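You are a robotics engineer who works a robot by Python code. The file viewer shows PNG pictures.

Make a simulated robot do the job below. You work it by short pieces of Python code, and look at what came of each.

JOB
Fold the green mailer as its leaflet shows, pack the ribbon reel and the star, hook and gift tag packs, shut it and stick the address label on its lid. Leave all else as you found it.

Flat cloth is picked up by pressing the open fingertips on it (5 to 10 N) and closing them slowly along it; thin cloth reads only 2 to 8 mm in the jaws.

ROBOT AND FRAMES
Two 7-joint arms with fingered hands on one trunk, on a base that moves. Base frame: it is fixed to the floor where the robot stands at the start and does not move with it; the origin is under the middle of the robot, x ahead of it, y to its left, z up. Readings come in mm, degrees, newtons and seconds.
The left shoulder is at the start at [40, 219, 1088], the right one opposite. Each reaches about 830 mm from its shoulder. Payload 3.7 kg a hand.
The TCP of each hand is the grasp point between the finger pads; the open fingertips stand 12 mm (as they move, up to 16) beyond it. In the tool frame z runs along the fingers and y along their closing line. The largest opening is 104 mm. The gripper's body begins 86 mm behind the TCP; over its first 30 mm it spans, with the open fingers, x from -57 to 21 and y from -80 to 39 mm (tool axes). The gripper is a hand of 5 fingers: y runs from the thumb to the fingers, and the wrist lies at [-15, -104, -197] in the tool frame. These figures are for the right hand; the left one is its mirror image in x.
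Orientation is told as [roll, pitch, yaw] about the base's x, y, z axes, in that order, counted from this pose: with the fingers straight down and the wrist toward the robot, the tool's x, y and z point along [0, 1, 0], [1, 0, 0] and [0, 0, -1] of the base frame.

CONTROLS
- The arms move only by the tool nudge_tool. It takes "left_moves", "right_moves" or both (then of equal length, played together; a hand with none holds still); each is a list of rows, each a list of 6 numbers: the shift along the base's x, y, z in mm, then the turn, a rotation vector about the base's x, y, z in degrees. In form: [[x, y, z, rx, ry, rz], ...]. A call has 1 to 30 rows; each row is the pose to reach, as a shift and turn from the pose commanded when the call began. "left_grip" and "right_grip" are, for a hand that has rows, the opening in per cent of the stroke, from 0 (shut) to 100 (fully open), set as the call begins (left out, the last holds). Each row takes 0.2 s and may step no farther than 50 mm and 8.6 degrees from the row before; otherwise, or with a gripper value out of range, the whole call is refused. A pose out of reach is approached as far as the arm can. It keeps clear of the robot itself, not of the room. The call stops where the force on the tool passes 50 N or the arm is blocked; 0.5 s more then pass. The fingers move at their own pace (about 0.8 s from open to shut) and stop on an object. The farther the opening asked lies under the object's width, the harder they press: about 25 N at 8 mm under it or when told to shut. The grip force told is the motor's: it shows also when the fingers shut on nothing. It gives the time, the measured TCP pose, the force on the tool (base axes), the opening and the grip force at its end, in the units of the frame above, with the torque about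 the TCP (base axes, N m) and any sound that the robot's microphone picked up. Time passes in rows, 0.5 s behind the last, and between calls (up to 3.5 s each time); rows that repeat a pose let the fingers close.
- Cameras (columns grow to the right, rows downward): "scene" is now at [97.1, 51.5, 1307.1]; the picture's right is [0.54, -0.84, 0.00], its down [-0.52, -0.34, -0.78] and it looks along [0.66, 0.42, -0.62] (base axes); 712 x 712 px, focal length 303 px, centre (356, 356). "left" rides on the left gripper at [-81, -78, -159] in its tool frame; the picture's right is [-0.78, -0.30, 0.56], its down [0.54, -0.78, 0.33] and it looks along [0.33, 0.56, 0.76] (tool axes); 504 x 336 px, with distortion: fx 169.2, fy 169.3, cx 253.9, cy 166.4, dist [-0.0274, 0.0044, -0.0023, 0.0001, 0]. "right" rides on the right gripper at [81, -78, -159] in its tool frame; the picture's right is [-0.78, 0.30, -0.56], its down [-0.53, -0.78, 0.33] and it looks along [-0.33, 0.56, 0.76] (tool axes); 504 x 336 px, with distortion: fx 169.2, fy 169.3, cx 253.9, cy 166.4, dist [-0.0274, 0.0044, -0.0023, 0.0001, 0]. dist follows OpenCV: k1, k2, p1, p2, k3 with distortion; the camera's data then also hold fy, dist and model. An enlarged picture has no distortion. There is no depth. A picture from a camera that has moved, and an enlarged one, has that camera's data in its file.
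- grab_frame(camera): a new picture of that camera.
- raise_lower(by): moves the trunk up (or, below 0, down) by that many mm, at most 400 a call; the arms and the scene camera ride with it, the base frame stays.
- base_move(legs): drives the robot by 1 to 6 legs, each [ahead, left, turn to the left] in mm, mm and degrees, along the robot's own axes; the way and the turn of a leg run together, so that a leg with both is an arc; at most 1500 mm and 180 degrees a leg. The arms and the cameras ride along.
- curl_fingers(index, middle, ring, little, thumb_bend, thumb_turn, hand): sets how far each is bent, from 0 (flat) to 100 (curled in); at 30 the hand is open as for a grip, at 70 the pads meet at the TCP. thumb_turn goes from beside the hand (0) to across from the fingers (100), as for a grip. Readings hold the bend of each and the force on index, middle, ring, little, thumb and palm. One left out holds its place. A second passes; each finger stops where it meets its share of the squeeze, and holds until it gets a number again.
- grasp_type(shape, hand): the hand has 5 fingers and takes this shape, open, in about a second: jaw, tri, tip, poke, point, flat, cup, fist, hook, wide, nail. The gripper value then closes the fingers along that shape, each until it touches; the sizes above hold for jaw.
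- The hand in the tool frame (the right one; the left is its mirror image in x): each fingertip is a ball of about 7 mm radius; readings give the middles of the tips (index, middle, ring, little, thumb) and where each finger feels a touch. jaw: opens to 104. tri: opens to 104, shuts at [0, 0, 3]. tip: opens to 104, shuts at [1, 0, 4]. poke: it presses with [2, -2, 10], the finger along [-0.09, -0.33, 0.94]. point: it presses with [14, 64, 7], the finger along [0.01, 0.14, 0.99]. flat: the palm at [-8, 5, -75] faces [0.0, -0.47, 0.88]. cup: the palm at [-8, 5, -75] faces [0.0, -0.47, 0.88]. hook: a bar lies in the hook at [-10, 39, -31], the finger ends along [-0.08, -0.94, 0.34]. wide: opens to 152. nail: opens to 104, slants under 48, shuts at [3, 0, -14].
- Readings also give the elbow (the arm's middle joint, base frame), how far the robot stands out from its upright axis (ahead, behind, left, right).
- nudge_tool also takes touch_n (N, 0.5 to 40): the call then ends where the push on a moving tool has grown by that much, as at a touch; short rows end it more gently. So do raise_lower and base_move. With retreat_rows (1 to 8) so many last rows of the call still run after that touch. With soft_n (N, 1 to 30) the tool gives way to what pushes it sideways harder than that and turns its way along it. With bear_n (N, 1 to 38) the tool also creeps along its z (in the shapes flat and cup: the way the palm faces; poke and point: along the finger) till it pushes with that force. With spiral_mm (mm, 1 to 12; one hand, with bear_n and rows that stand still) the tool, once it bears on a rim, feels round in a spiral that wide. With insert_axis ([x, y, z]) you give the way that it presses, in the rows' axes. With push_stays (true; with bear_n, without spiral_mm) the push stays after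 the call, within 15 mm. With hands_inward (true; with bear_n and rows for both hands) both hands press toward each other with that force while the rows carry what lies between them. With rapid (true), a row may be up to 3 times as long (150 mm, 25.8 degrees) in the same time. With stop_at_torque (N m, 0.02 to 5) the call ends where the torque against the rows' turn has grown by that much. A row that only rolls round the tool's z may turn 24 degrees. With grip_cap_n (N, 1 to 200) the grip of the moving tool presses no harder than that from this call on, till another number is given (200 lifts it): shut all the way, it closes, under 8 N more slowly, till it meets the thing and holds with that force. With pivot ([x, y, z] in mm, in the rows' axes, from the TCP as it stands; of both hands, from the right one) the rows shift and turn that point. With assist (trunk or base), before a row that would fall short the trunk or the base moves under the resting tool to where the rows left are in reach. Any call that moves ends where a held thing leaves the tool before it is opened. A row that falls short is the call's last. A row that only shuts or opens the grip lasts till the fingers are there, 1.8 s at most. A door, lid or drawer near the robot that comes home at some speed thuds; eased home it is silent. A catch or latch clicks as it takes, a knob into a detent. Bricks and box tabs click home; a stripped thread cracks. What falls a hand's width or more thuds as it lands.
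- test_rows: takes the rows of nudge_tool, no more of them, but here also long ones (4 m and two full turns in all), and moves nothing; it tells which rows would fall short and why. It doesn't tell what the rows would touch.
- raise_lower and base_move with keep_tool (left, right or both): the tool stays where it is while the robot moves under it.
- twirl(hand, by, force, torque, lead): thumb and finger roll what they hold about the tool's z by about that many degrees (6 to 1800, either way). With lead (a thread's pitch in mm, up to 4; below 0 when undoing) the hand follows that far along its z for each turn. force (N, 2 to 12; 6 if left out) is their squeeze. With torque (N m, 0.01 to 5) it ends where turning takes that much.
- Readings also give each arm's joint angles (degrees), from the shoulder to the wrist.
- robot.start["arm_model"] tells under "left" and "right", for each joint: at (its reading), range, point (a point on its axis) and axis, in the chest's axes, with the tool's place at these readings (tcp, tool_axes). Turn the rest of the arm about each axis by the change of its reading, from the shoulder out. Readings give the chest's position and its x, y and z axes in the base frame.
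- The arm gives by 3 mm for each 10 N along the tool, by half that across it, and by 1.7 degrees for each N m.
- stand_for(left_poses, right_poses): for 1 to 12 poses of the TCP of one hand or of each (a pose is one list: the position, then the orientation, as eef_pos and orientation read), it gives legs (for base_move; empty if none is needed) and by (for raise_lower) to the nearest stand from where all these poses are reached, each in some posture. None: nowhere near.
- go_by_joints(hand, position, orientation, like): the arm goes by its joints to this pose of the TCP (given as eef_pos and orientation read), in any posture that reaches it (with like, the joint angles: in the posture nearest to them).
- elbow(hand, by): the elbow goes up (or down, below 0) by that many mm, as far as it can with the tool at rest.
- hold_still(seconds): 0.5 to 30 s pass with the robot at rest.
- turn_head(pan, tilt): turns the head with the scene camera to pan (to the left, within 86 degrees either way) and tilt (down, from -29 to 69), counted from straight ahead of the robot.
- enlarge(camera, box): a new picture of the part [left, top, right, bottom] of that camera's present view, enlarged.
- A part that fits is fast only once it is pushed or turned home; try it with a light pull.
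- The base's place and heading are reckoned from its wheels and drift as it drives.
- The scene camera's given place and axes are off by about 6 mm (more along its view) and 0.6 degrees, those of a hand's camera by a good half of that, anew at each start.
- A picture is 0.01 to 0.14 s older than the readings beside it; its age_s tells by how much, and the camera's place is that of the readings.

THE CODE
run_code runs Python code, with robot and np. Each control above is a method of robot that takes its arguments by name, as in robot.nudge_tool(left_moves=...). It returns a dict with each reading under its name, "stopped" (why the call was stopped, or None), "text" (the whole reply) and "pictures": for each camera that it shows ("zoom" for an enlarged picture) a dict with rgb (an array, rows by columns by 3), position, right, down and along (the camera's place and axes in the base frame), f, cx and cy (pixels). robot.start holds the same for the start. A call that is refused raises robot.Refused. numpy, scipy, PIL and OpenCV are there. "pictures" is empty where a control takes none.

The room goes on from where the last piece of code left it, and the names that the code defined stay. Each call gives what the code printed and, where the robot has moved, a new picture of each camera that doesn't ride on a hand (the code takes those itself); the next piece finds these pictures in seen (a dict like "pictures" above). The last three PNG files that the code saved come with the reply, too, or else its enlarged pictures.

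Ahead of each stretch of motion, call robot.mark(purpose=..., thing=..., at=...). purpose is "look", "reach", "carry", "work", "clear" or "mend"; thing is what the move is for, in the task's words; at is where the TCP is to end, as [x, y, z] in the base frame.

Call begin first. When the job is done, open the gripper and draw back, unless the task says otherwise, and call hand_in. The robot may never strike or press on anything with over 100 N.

Request:
begin()

```text
The code runs in /workdir/runs/start0.
t: 0.0
left_eef_pos: [303.1, 446.5, 1000.2]
left_orientation: [-0.1, -0.1, 0.0]
left_ft_force: [-0.3, 0.2, -0.3]
left_ft_torque: [-0.02, 0.0, 0.0]
left_gripper_width: 103.8
left_gripper_force: 0.1
left_shape: jaw
left_bend: [30.0, 30.0, 30.0, 30.0, 30.0, 97.0]
left_finger forces: [0.0, 0.0, 0.0, 0.1, 0.0, 0.1]
left_fingertips: [[-5.7, 58.4, 2.9], [11.6, 58.2, 3.8], [27.4, 59.6, 0.5], [42.8, 56.9, -18.9], [0.5, -58.7, 2.0]]
left_joint angles: [-29.0, 67.7, 71.7, 127.1, 85.3, -98.5, 15.8]
left_elbow: [-4.7, 520.2, 992.8]
right_eef_pos: [425.3, 20.3, 1087.8]
right_orientation: [0.0, 0.1, 0.1]
right_ft_force: [-0.6, -0.2, 0.1]
right_ft_torque: [0.01, 0.01, -0.01]
right_gripper_width: 103.5
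right_gripper_force: 0.1
right_shape: jaw
right_bend: [30.0, 30.0, 30.0, 30.0, 30.0, 97.0]
right_finger forces: [0.0, 0.1, 0.0, 0.0, 0.0, 0.1]
right_fingertips: [[6.3, 58.3, 2.7], [-10.9, 59.5, 4.1], [-28.0, 59.0, 0.5], [-43.0, 56.9, -19.6], [-0.2, -58.3, 2.3]]
right_joint angles: [113.9, 15.1, -77.5, 103.7, -100.3, 101.5, -93.7]
right_elbow: [323.9, -283.9, 1220.0]
trunk travel left (down, up): [-325.0, 146.0]
robot x, y, heading: [0.5, -3.3, -0.2]
stands out: [502.0, 387.0, 585.0, 339.0]
chest position: [0.6, 2.3, 1087.9]
chest axes: [[1.0, 0.0, -0.0006], [0.0, 1.0, -0.002], [0.0006, 0.002, 1.0]]
head pan, tilt: [32.7, 38.4]
at 0 s; pictures: scene
```

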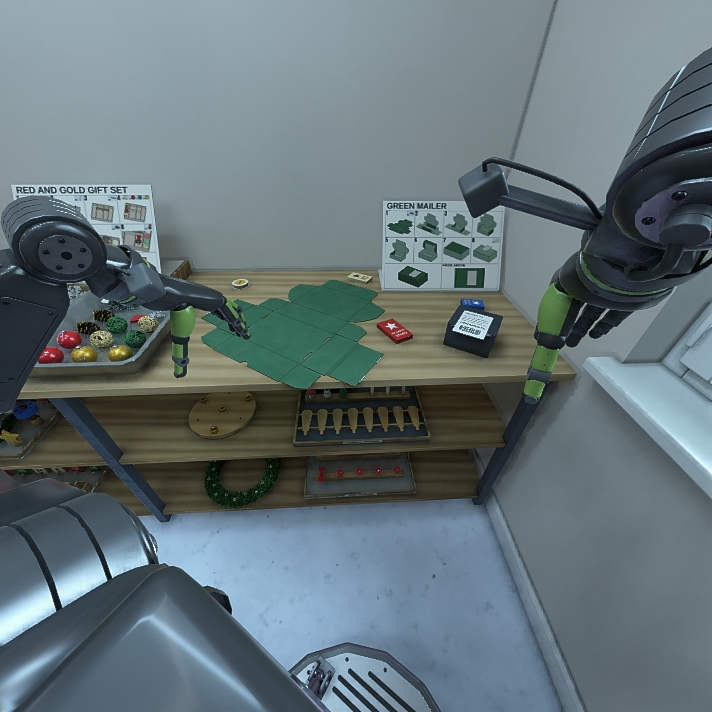

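```python
from PIL import Image
import json
def save(p,name):
    Image.fromarray(p['rgb']).save(name)
r=robot.enlarge(camera='scene',box=[380,190,510,300]); print(r['text']); save(r['pictures']['zoom'],'leaf.png')
print(r['pictures']['zoom']['rgb'].shape)
r=robot.enlarge(camera='scene',box=[190,250,400,400]); save(r['pictures']['zoom'],'blank.png')
r=robot.enlarge(camera='scene',box=[340,250,540,400]); save(r['pictures']['zoom'],'right.png')
print(robot.start.keys())
print(robot.start['arm_model'])
```

```text
5.48 times; it has an f, cx and cy of its own
(712, 712, 3)
dict_keys(['stopped', 'text', 't', 'left_eef_pos', 'left_orientation', 'left_ft_force', 'left_ft_torque', 'left_gripper_width', 'left_gripper_force', 'left_shape', 'left_bend', 'left_finger forces', 'left_fingertips', 'left_joint angles', 'left_elbow', 'right_eef_pos', 'right_orientation', 'right_ft_force', 'right_ft_torque', 'right_gripper_width', 'right_gripper_force', 'right_shape', 'right_bend', 'right_finger forces', 'right_fingertips', 'right_joint angles', 'right_elbow', 'trunk travel left (down, up)', 'robot x, y, heading', 'stands out', 'chest position', 'chest axes', 'head pan, tilt', 'pictures', 'arm_model'])
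{'left': {'at': [-29.04, 67.71, 71.69, 127.1, 85.28, -98.55, 15.84], 'range': [[-66.0, 170.0], [-23.0, 147.0], [-147.0, 147.0], [2.0, 144.0], [-164.0, 164.0], [-115.0, 115.0], [-172.0, 172.0]], 'point': [[39.4, 148.4, 0.9], [39.4, 217.0, 1.0], [21.9, 305.1, -30.3], [-4.9, 517.8, -91.3], [63.3, 511.4, -24.4], [196.7, 457.2, 113.2], [229.8, 457.3, 69.3]], 'axis': [[0.0, -1.0, -0.002], [0.8745, 0.001, -0.485], [0.184, -0.9259, 0.3299], [0.6893, -0.1177, -0.7148], [-0.6698, 0.2723, -0.6908], [-0.2183, -0.9614, -0.1673], [-0.6023, -0.0021, 0.7983]], 'slides': [False, False, False, False, False, False, False], 'tcp': [301.3, 442.8, -84.0], 'tool_axes': [[0.0005, 1.0, 0.003], [1.0, -0.0005, 0.0006], [0.0006, 0.003, -1.0]]}, 'right': {'at': [113.92, 15.07, -77.51, 103.73, -100.34, 101.52, -93.73], 'range': [[-66.0, 170.0], [-23.0, 147.0], [-147.0, 147.0], [2.0, 144.0], [-164.0, 164.0], [-115.0, 115.0], [-172.0, 172.0]], 'point': [[39.4, -152.8, 0.3], [39.4, -221.3, 0.2], [123.4, -246.1, 37.4], [322.2, -285.2, 130.4], [333.5, -194.2, 158.3], [319.7, 0.3, 198.3], [352.8, 0.5, 154.4]], 'axis': [[0.0, -1.0, -0.002], [0.406, 0.0018, -0.9139], [0.8825, -0.2607, 0.3915], [-0.4477, -0.2106, 0.869], [-0.0695, 0.9771, 0.201], [-0.7966, 0.0669, -0.6008], [0.6023, 0.0026, -0.7983]], 'slides': [False, False, False, False, False, False, False], 'tcp': [424.2, 16.0, 1.1], 'tool_axes': [[-0.0001, 1.0, 0.0031], [1.0, 0.0001, 0.0006], [0.0006, 0.0031, -1.0]]}}
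at 0 s; pictures: leaf.png, blank.png, right.png
```

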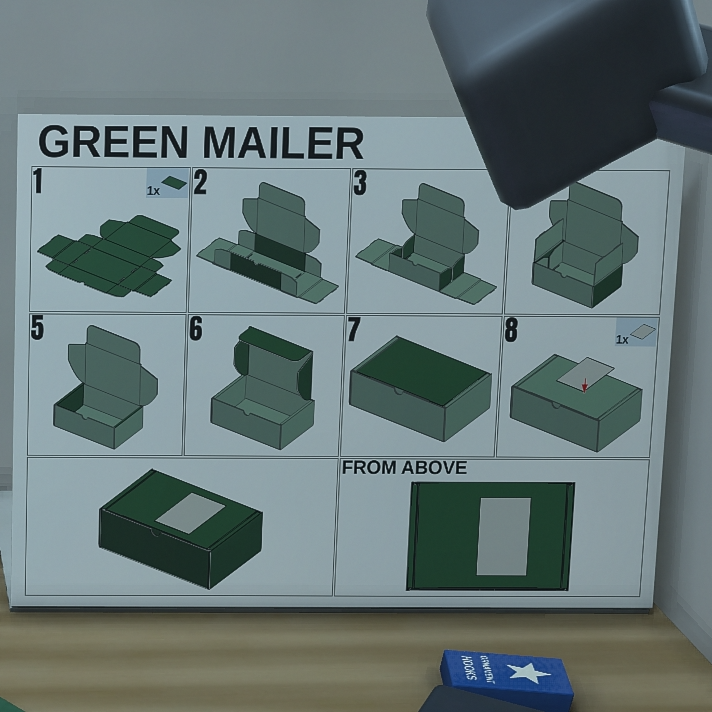

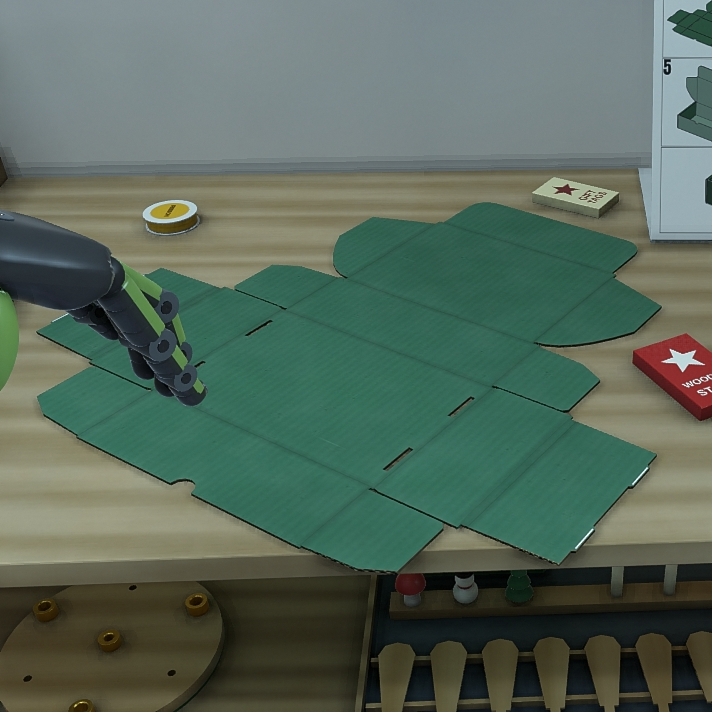

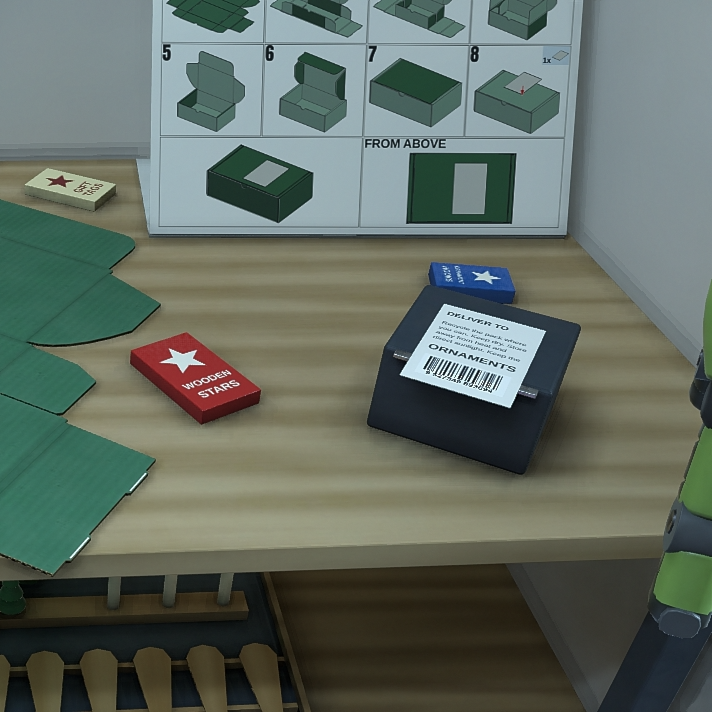

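```python
r=robot.enlarge(camera='scene',box=[383,215,445,250]); save(r['pictures']['zoom'],'l1.png')
r=robot.enlarge(camera='scene',box=[442,215,504,250]); save(r['pictures']['zoom'],'l2.png')
r=robot.enlarge(camera='scene',box=[383,238,445,270]); save(r['pictures']['zoom'],'l3.png')
print(r['text'])
```

```text
11.49 times; it has an f, cx and cy of its own
at 0 s; pictures: l1.png, l2.png, l3.png
```

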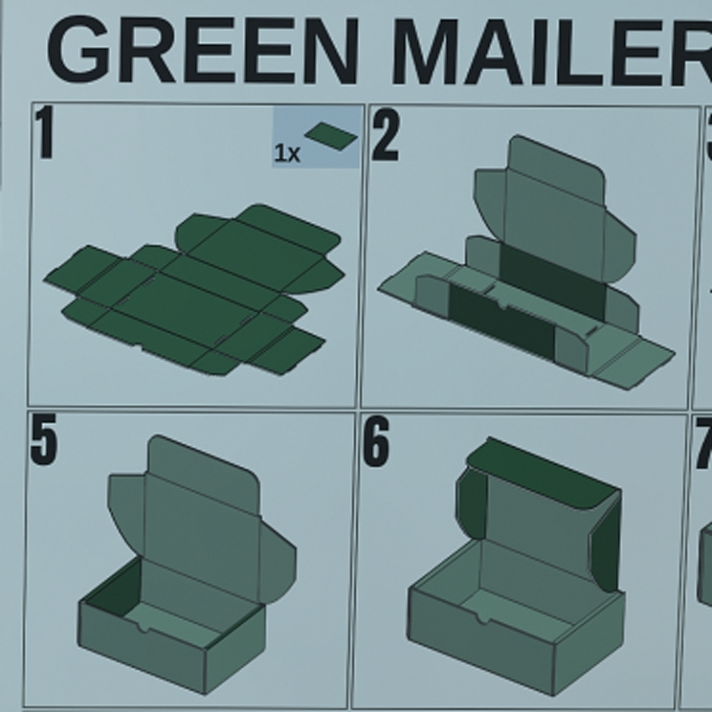

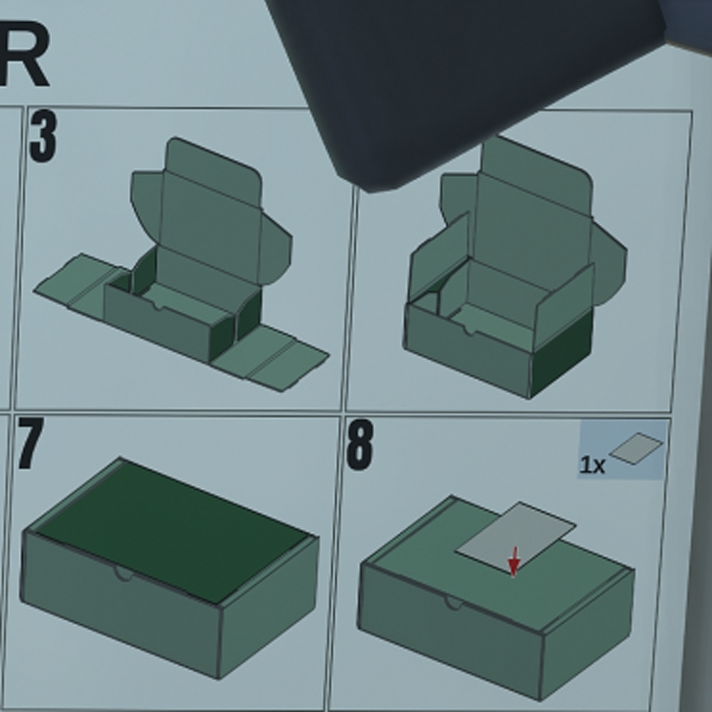

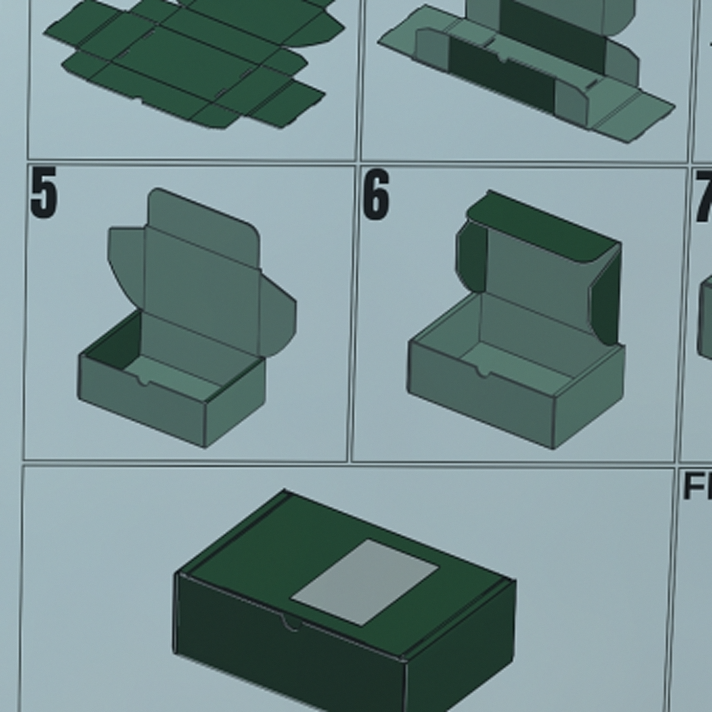

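```python
S0=robot.grab_frame(camera='scene')['pictures']['scene']
L0=robot.grab_frame(camera='left')['pictures']['left']
R0=robot.grab_frame(camera='right')['pictures']['right']
for p in (S0,L0,R0): print({k:v for k,v in p.items() if k!='rgb'})
def up(p,name,s=2):
    im=Image.fromarray(p['rgb']); im.resize((im.width*s,im.height*s),Image.LANCZOS).save(name)
up(L0,'L0.png');up(R0,'R0.png');up(S0,'S0.png')
```

```text
{'position': array([  97.1,   51.5, 1307.1]), 'right': array([ 0.5398, -0.8418,  0.0014]), 'down': array([-0.5233, -0.3368, -0.7828]), 'along': array([ 0.6594,  0.4218, -0.6223]), 'f': 302.6, 'cx': 356.0, 'cy': 356.0, 'age_s': 0.034}
{'position': array([ 223.6,  363.7, 1159.7]), 'right': array([-0.2966, -0.7766, -0.5557]), 'down': array([-0.778 ,  0.5339, -0.3311]), 'along': array([ 0.5539,  0.3342, -0.7626]), 'f': 169.2, 'cx': 253.9, 'cy': 166.4, 'fy': 169.3, 'dist': array([-0.0274,  0.0044, -0.0023,  0.0001,  0.    ]), 'model': 'radial', 'age_s': 0.035}
{'position': array([ 345. ,  101.7, 1245.6]), 'right': array([ 0.2952, -0.7753,  0.5583]), 'down': array([-0.7778, -0.5344, -0.3307]), 'along': array([ 0.5548, -0.3366, -0.7608]), 'f': 169.2, 'cx': 253.9, 'cy': 166.4, 'fy': 169.3, 'dist': array([-0.0274,  0.0044, -0.0023,  0.0001,  0.    ]), 'model': 'radial', 'age_s': 0.039}
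at 0 s; pictures: L0.png, R0.png, S0.png
```

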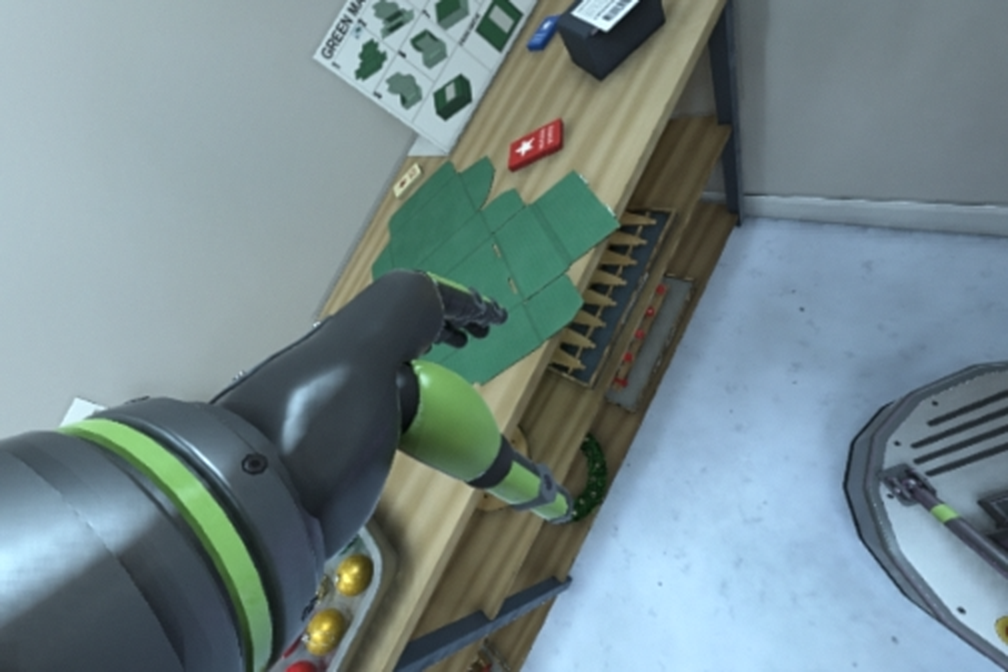

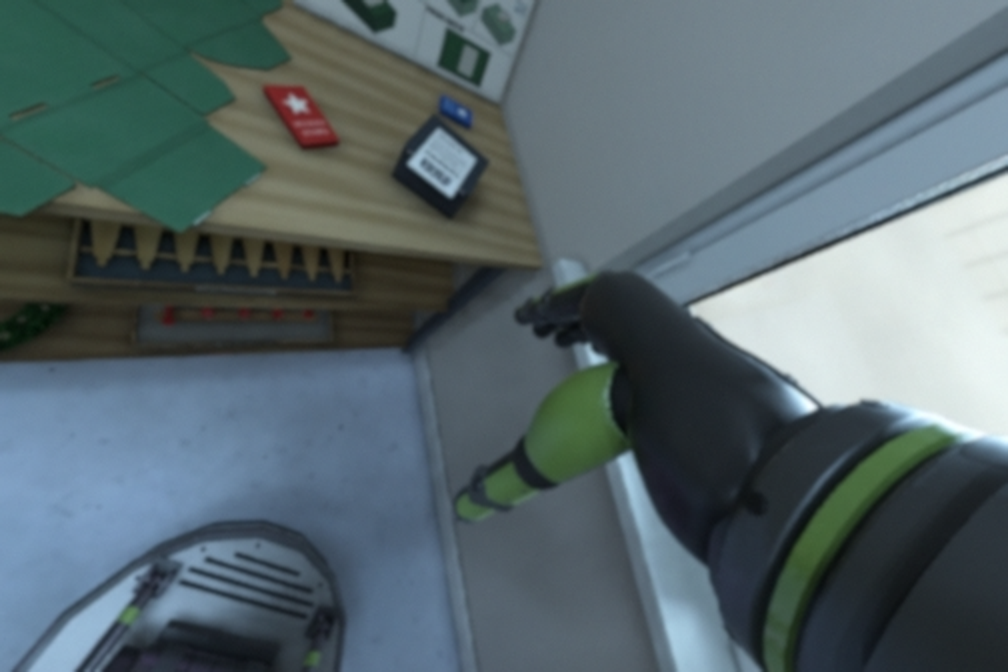

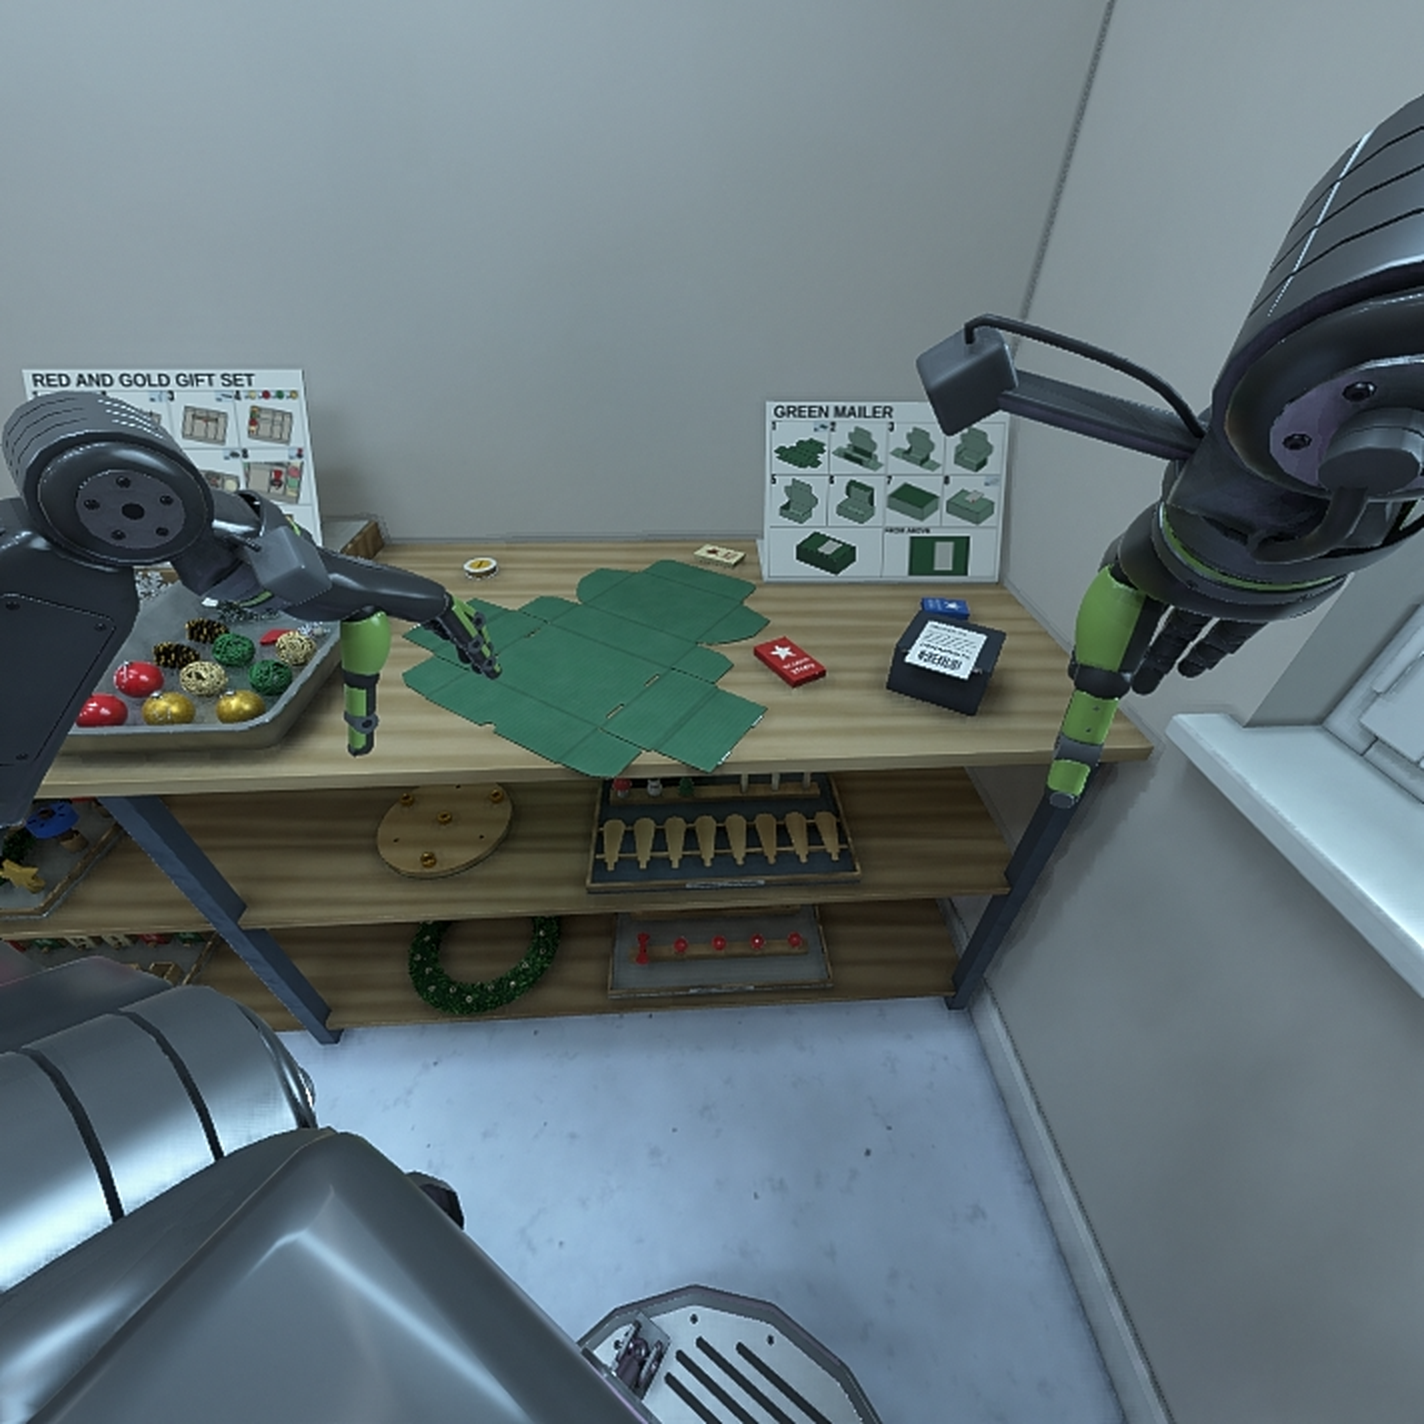

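```python
import cv2
from scipy.spatial.transform import Rotation as Rot
np.set_printoptions(precision=1,suppress=True,linewidth=150)
def ray(p,u,v):
    if 'dist' in p and p.get('dist') is not None:
        K=np.array([[p['f'],0,p['cx']],[0,p.get('fy',p['f']),p['cy']],[0,0,1]])
        x,y=cv2.undistortPoints(np.array([[[u,v]]],float),K,np.array(p['dist'],float))[0,0]
    else:
        x=(u-p['cx'])/p['f'];y=(v-p['cy'])/p['f']
    d=p['along']+x*p['right']+y*p['down']
    return np.array(p['position'],float),d/np.linalg.norm(d)
def onz(p,u,v,z):
    o,d=ray(p,u,v); return o+d*(z-o[2])/d[2]
def proj(p,P):
    P=np.asarray(P,float); q=P-p['position']
    Z=q@p['along']; x=(q@p['right'])/Z; y=(q@p['down'])/Z
    if 'dist' in p and p.get('dist') is not None:
        k1,k2,p1,p2,k3=p['dist']; r2=x*x+y*y; s=1+k1*r2+k2*r2*r2
        x,y=x*s+2*p1*x*y+p2*(r2+2*x*x), y*s+p1*(r2+2*y*y)+2*p2*x*y
    u=p['cx']+p['f']*x; v=p['cy']+p.get('fy',p['f'])*y
    u=np.where(Z>0,u,-1e4)
    return np.stack([u,v],-1)
def tri(obs):
    A=np.zeros((3,3));b=np.zeros(3);rs=[]
    for p,u,v in obs:
        o,d=ray(p,u,v);M=np.eye(3)-np.outer(d,d);A+=M;b+=M@o;rs.append((o,M))
    X=np.linalg.solve(A,b)
    return X,[float(np.linalg.norm(M@(X-o))) for o,M in rs]
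Zb=robot.enlarge(camera='scene',box=[190,250,400,400])['pictures']['zoom']
ZL=robot.enlarge(camera='left',box=[180,60,320,200])['pictures']['zoom']
ZR=robot.enlarge(camera='right',box=[0,0,180,130])['pictures']['zoom']
save(Zb,'a.png');save(ZL,'b.png');save(ZR,'c.png')
for p in (Zb,ZL,ZR): print(p['rgb'].shape,{k:v for k,v in p.items() if k!='rgb'})
```

```text
(712, 712, 3) {'position': array([  97.1,   51.5, 1307.1]), 'right': array([ 0.5, -0.8,  0. ]), 'down': array([-0.5, -0.3, -0.8]), 'along': array([ 0.7,  0.4, -0.6]), 'f': 1026.1, 'cx': 562.8, 'cy': 461.1, 'age_s': 0.034}
(332, 504, 3) {'position': array([ 223.6,  363.7, 1159.7]), 'right': array([-0.3, -0.8, -0.6]), 'down': array([-0.8,  0.5, -0.3]), 'along': array([ 0.6,  0.3, -0.8]), 'f': 397.4, 'cx': 261.3, 'cy': 252.0, 'age_s': 0.035}
(332, 504, 3) {'position': array([ 345. ,  101.7, 1245.6]), 'right': array([ 0.3, -0.8,  0.6]), 'down': array([-0.8, -0.5, -0.3]), 'along': array([ 0.6, -0.3, -0.8]), 'f': 416.0, 'cx': 668.5, 'cy': 421.4, 'age_s': 0.039}
at 0 s; pictures: a.png, b.png, c.png
```

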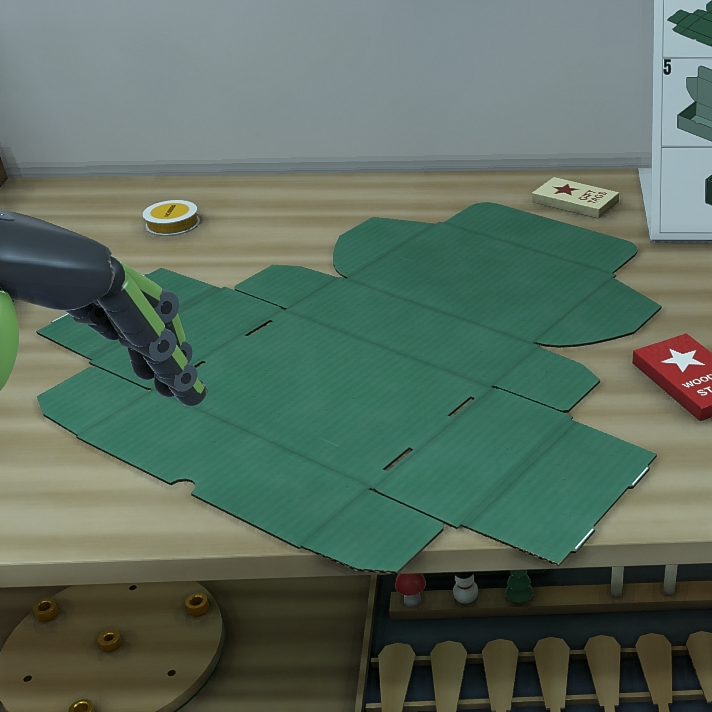

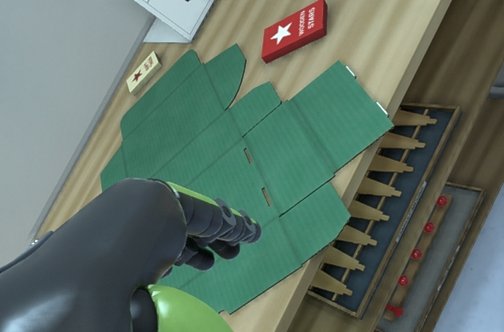

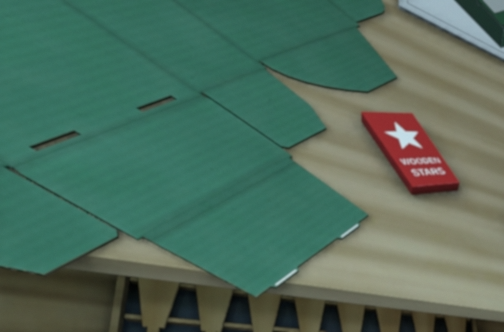

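```python
pts={'a':[(Zb,657,455),(ZL,338,60),(ZR,368,214)],'b':[(Zb,558,563),(ZL,394,124),(ZR,255,296)],'slot1':[(Zb,461,406),(ZL,248,156),(ZR,156,103)],'slot2':[(Zb,398,459),(ZL,266,196),(ZR,55,140)],'c':[(Zb,661,307),(ZL,237,43),(ZR,397,77)],'star':[(Zb,683,359),(ZL,282,34),(ZR,402,136)]}
for k,o in pts.items():
    print(k,*tri(o),'|',tri(o[:2])[0],tri(o[1:])[0],tri([o[0],o[2]])[0])
```

```text
a [670.4 326.1 801.8] [8.497793839572456, 4.396058863925367, 6.189032228739766] | [661.5 327.4 810.5] [677.8 325.3 789.9] [654.6 316.3 822.3]
b [523.3 322.9 807.6] [7.589104592615068, 3.4933571632474565, 6.340446322752912] | [514.3 324.  818.7] [528.3 321.7 796.1] [520.4 319.3 815.8]
slot1 [636.4 490.9 803.3] [11.31928037426461, 6.289544243158402, 7.208521961743685] | [615.8 483.3 822.6] [644.7 493.5 788.7] [634.2 487.5 810.4]
slot2 [553.5 488.8 805.3] [10.055434014679026, 4.72604749125577, 7.208040548034876] | [534.  479.7 827.1] [560.1 491.1 791.7] [555.3 489.8 806.6]
c [876.  431.6 798.7] [12.094172776387145, 6.8005188565609975, 7.248951872580475] | [858.6 430.  810.5] [889.1 432.4 784.4] [844.8 414.1 825.8]
star [785.  364.5 812.7] [10.82248634007843, 6.512034182521041, 6.039295567170449] | [776.5 365.2 819.9] [793.8 364.5 800. ] [748.  344.5 847.8]
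at 0 s; pictures: none, as the robot has not moved
```

```python
from PIL import ImageDraw
def ortho(p,z,x0,x1,y0,y1,s=1.0,grid=50,name=None):
    # image up = +x, left=+y
    H=int((x1-x0)*s);W=int((y1-y0)*s)
    xs=x1-(np.arange(H)+.5)/s; ys=y1-(np.arange(W)+.5)/s
    X,Y=np.meshgrid(xs,ys,indexing='ij')
    uv=proj(p,np.stack([X,Y,np.full_like(X,z)],-1)).astype(np.float32)
    im=cv2.remap(p['rgb'],uv[...,0]-0.5,uv[...,1]-0.5,cv2.INTER_CUBIC)
    I=Image.fromarray(im);d=ImageDraw.Draw(I)
    if grid:
        for x in range(int(np.ceil(x0/grid))*grid,int(x1),grid):
            for y in range(int(np.ceil(y0/grid))*grid,int(y1),grid):
                u=(y1-y)*s;v=(x1-x)*s;d.line([u-3,v,u+3,v],fill=(255,255,0));d.line([u,v-3,u,v+3],fill=(255,255,0))
            d.text((2,(x1-x)*s-5),str(x),fill=(255,255,255))
        for y in range(int(np.ceil(y0/grid))*grid,int(y1),grid): d.text(((y1-y)*s-8,2),str(y),fill=(255,255,255))
    if name: I.save(name)
    return I
Zw=robot.enlarge(camera='scene',box=[150,200,590,420])['pictures']['zoom']
ortho(Zw,797,100,1300,-200,1200,0.9,100,'a.png')
ortho(Zb,797,350,1100,250,1000,1.6,50,'b.png')
```

```text
at 0 s; pictures: a.png, b.png
```

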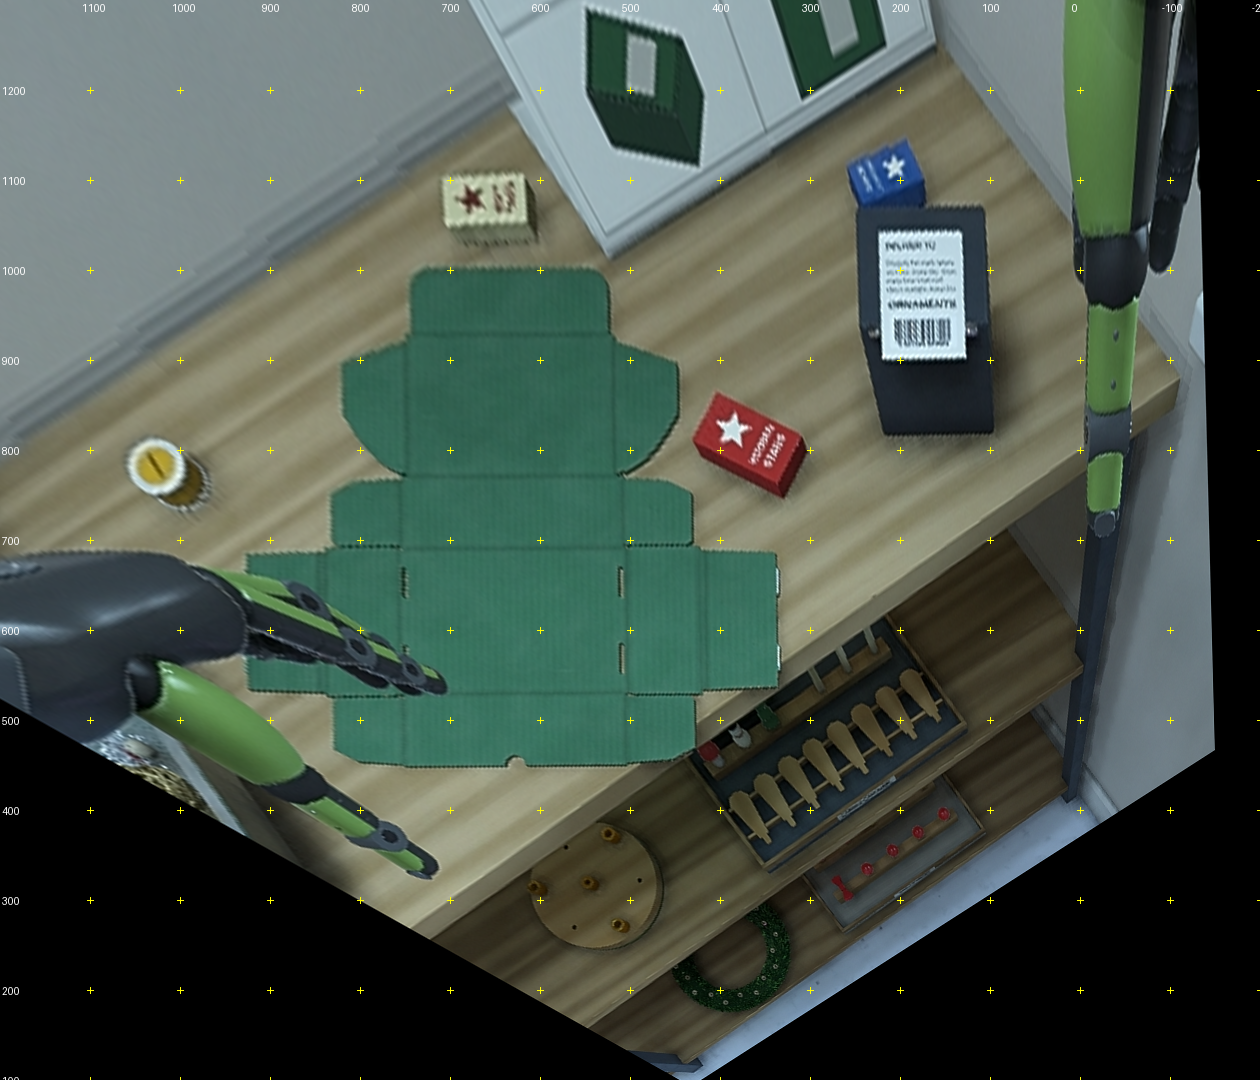

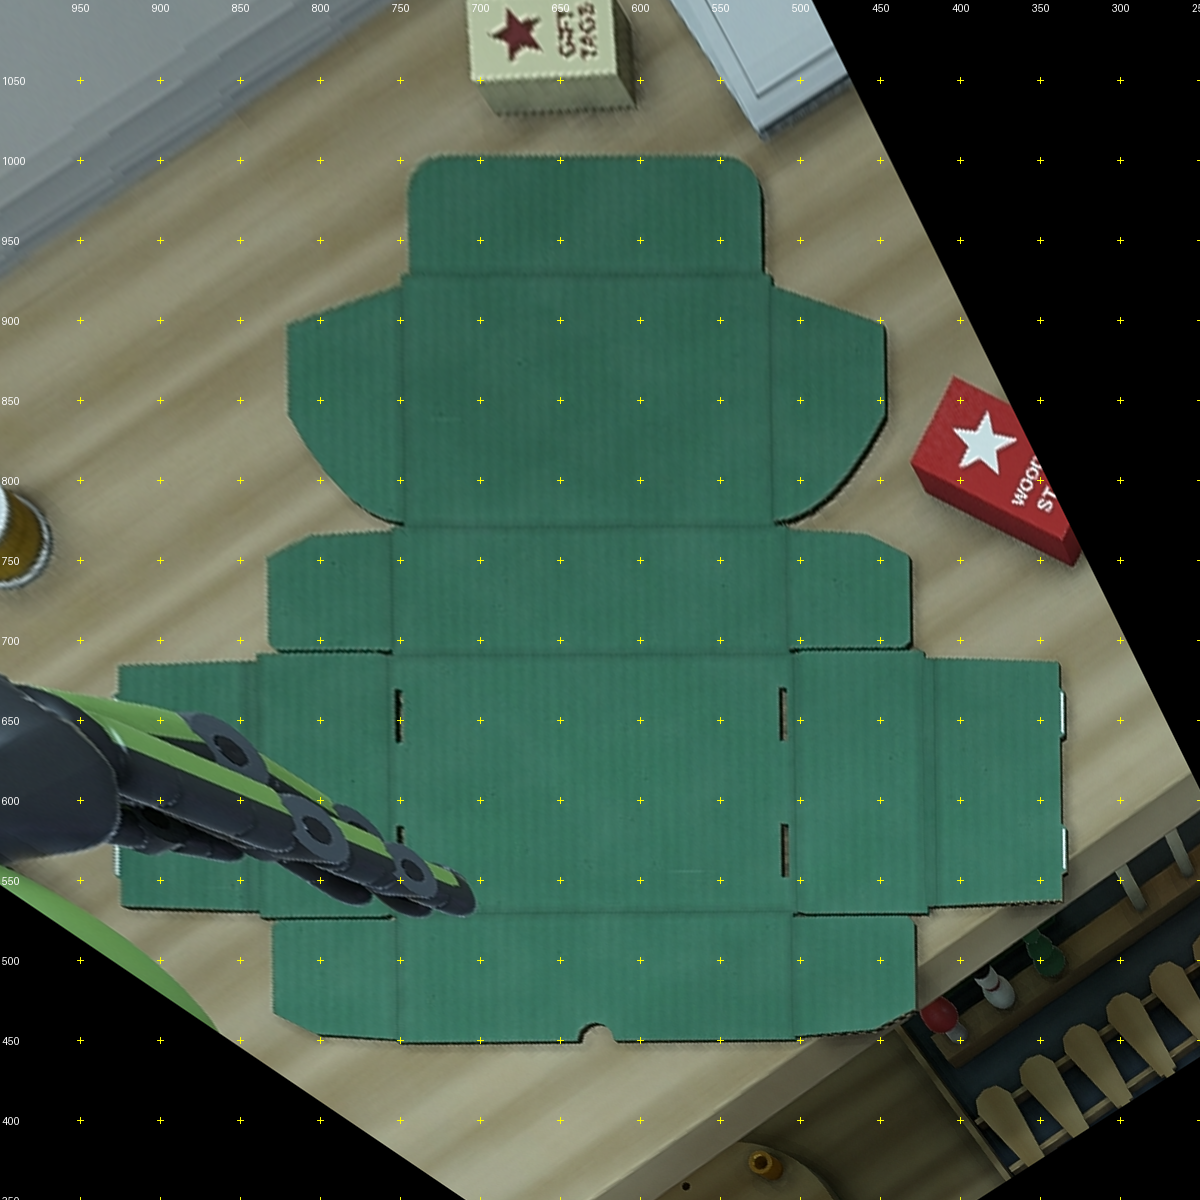

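```python
r=robot.enlarge(camera='scene',box=[290,335,390,400]); save(r['pictures']['zoom'],'a.png')
r=robot.enlarge(camera='scene',box=[195,295,295,385]); save(r['pictures']['zoom'],'b.png')
r=robot.enlarge(camera='scene',box=[280,265,400,335]); save(r['pictures']['zoom'],'c.png')
```

```text
at 0 s; pictures: a.png, b.png, c.png
```

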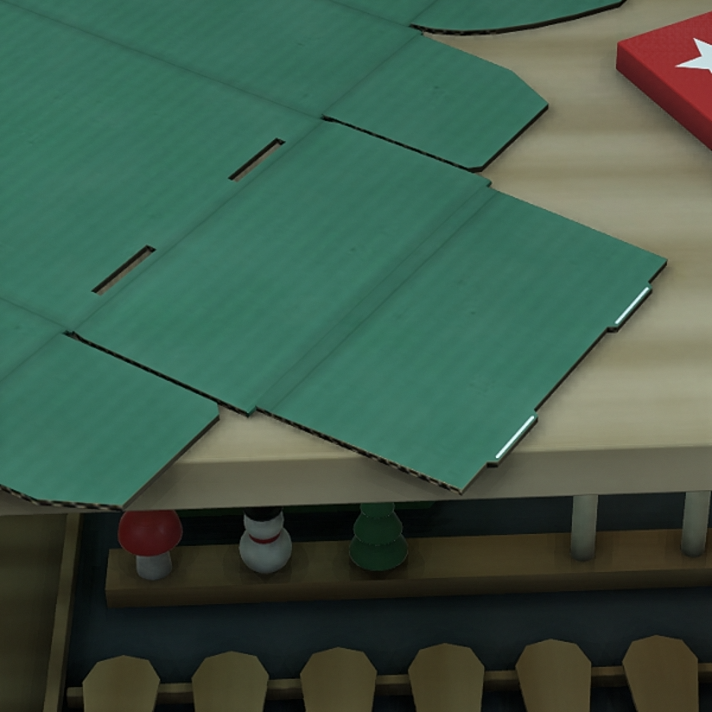

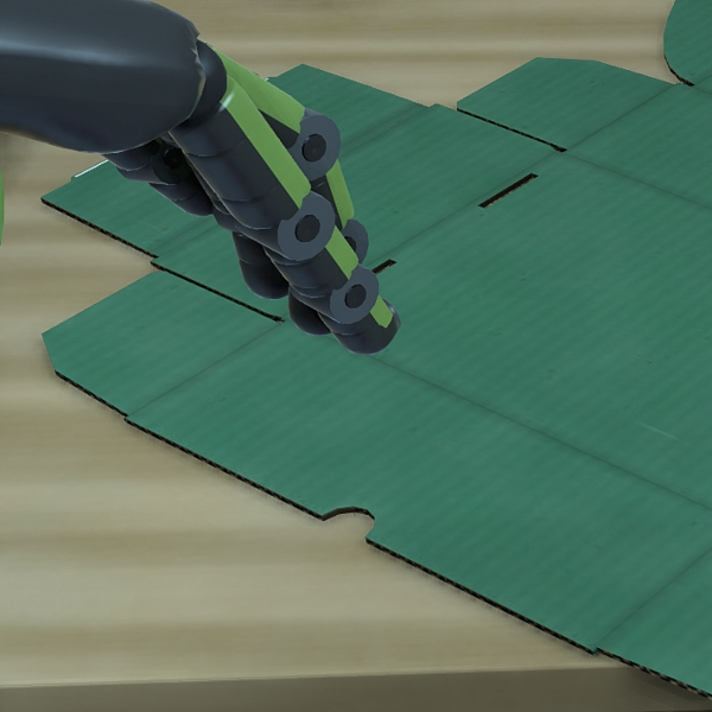

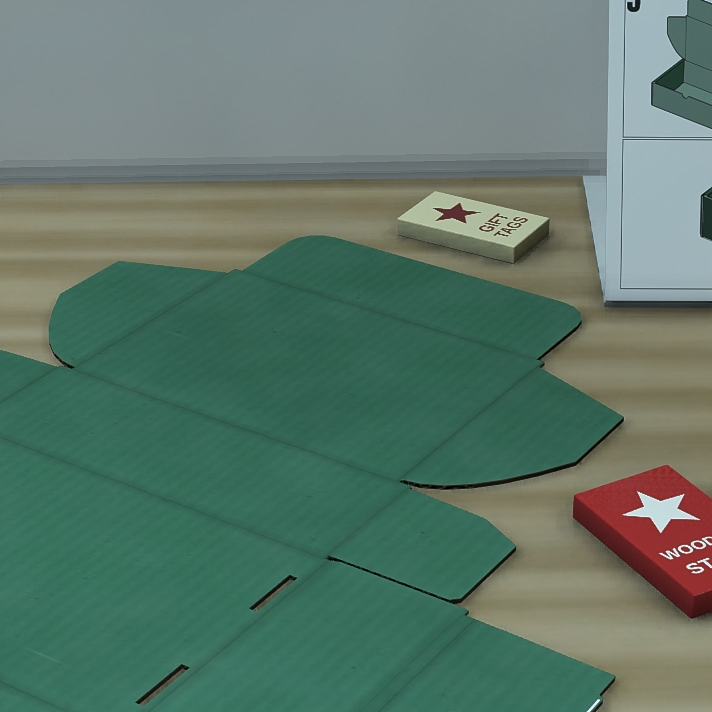

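```python
zt=795
E=[onz(S0,u/2,v/2,zt) for u,v in [(0,784),(400,772),(900,752),(1152,745)]]; print('edge',np.array(E))
print('back',[onz(S0,u/2,v/2,zt) for u,v in [(400,545),(700,542),(1003,587)]])
print('legs floor',[onz(S0,u/2,v/2,0) for u,v in [(335,1044),(958,1010)]])
print('tray',[onz(S0,u/2,v/2,zt) for u,v in [(270,745),(335,670),(70,755)]])
print('nose',tri([(S0,347,642),(L0,846/2,478/2),(R0,240/2,521/2)]))
ortho(S0,200,-200,700,-400,700,1,100,'a.png')
ortho(R0,200,-200,700,-400,700,1,100,'b.png')
ortho(S0,795,-100,1400,-300,1500,0.7,100,'c.png')
```

```text
edge [[  70.  1031.4  795. ]
 [ 337.7  652.6  795. ]
 [ 699.6  156.4  795. ]
 [ 886.4 -109.4  795. ]]
back [array([ 758.3, 1245.2,  795. ]), array([1109.6,  729.9,  795. ]), array([1240.6,  147.9,  795. ])]
legs floor [array([141.9, 997. ,   0. ]), array([903.2, -60.4,   0. ])]
tray [array([279. , 834.4, 795. ]), array([420.7, 924.3, 795. ]), array([ 134.5, 1024.5,  795. ])]
nose (array([206. , 151. ,  50.6]), [33.77378988307037, 69.5358637756184, 66.44604393649557])
at 0 s; pictures: a.png, b.png, c.png
```

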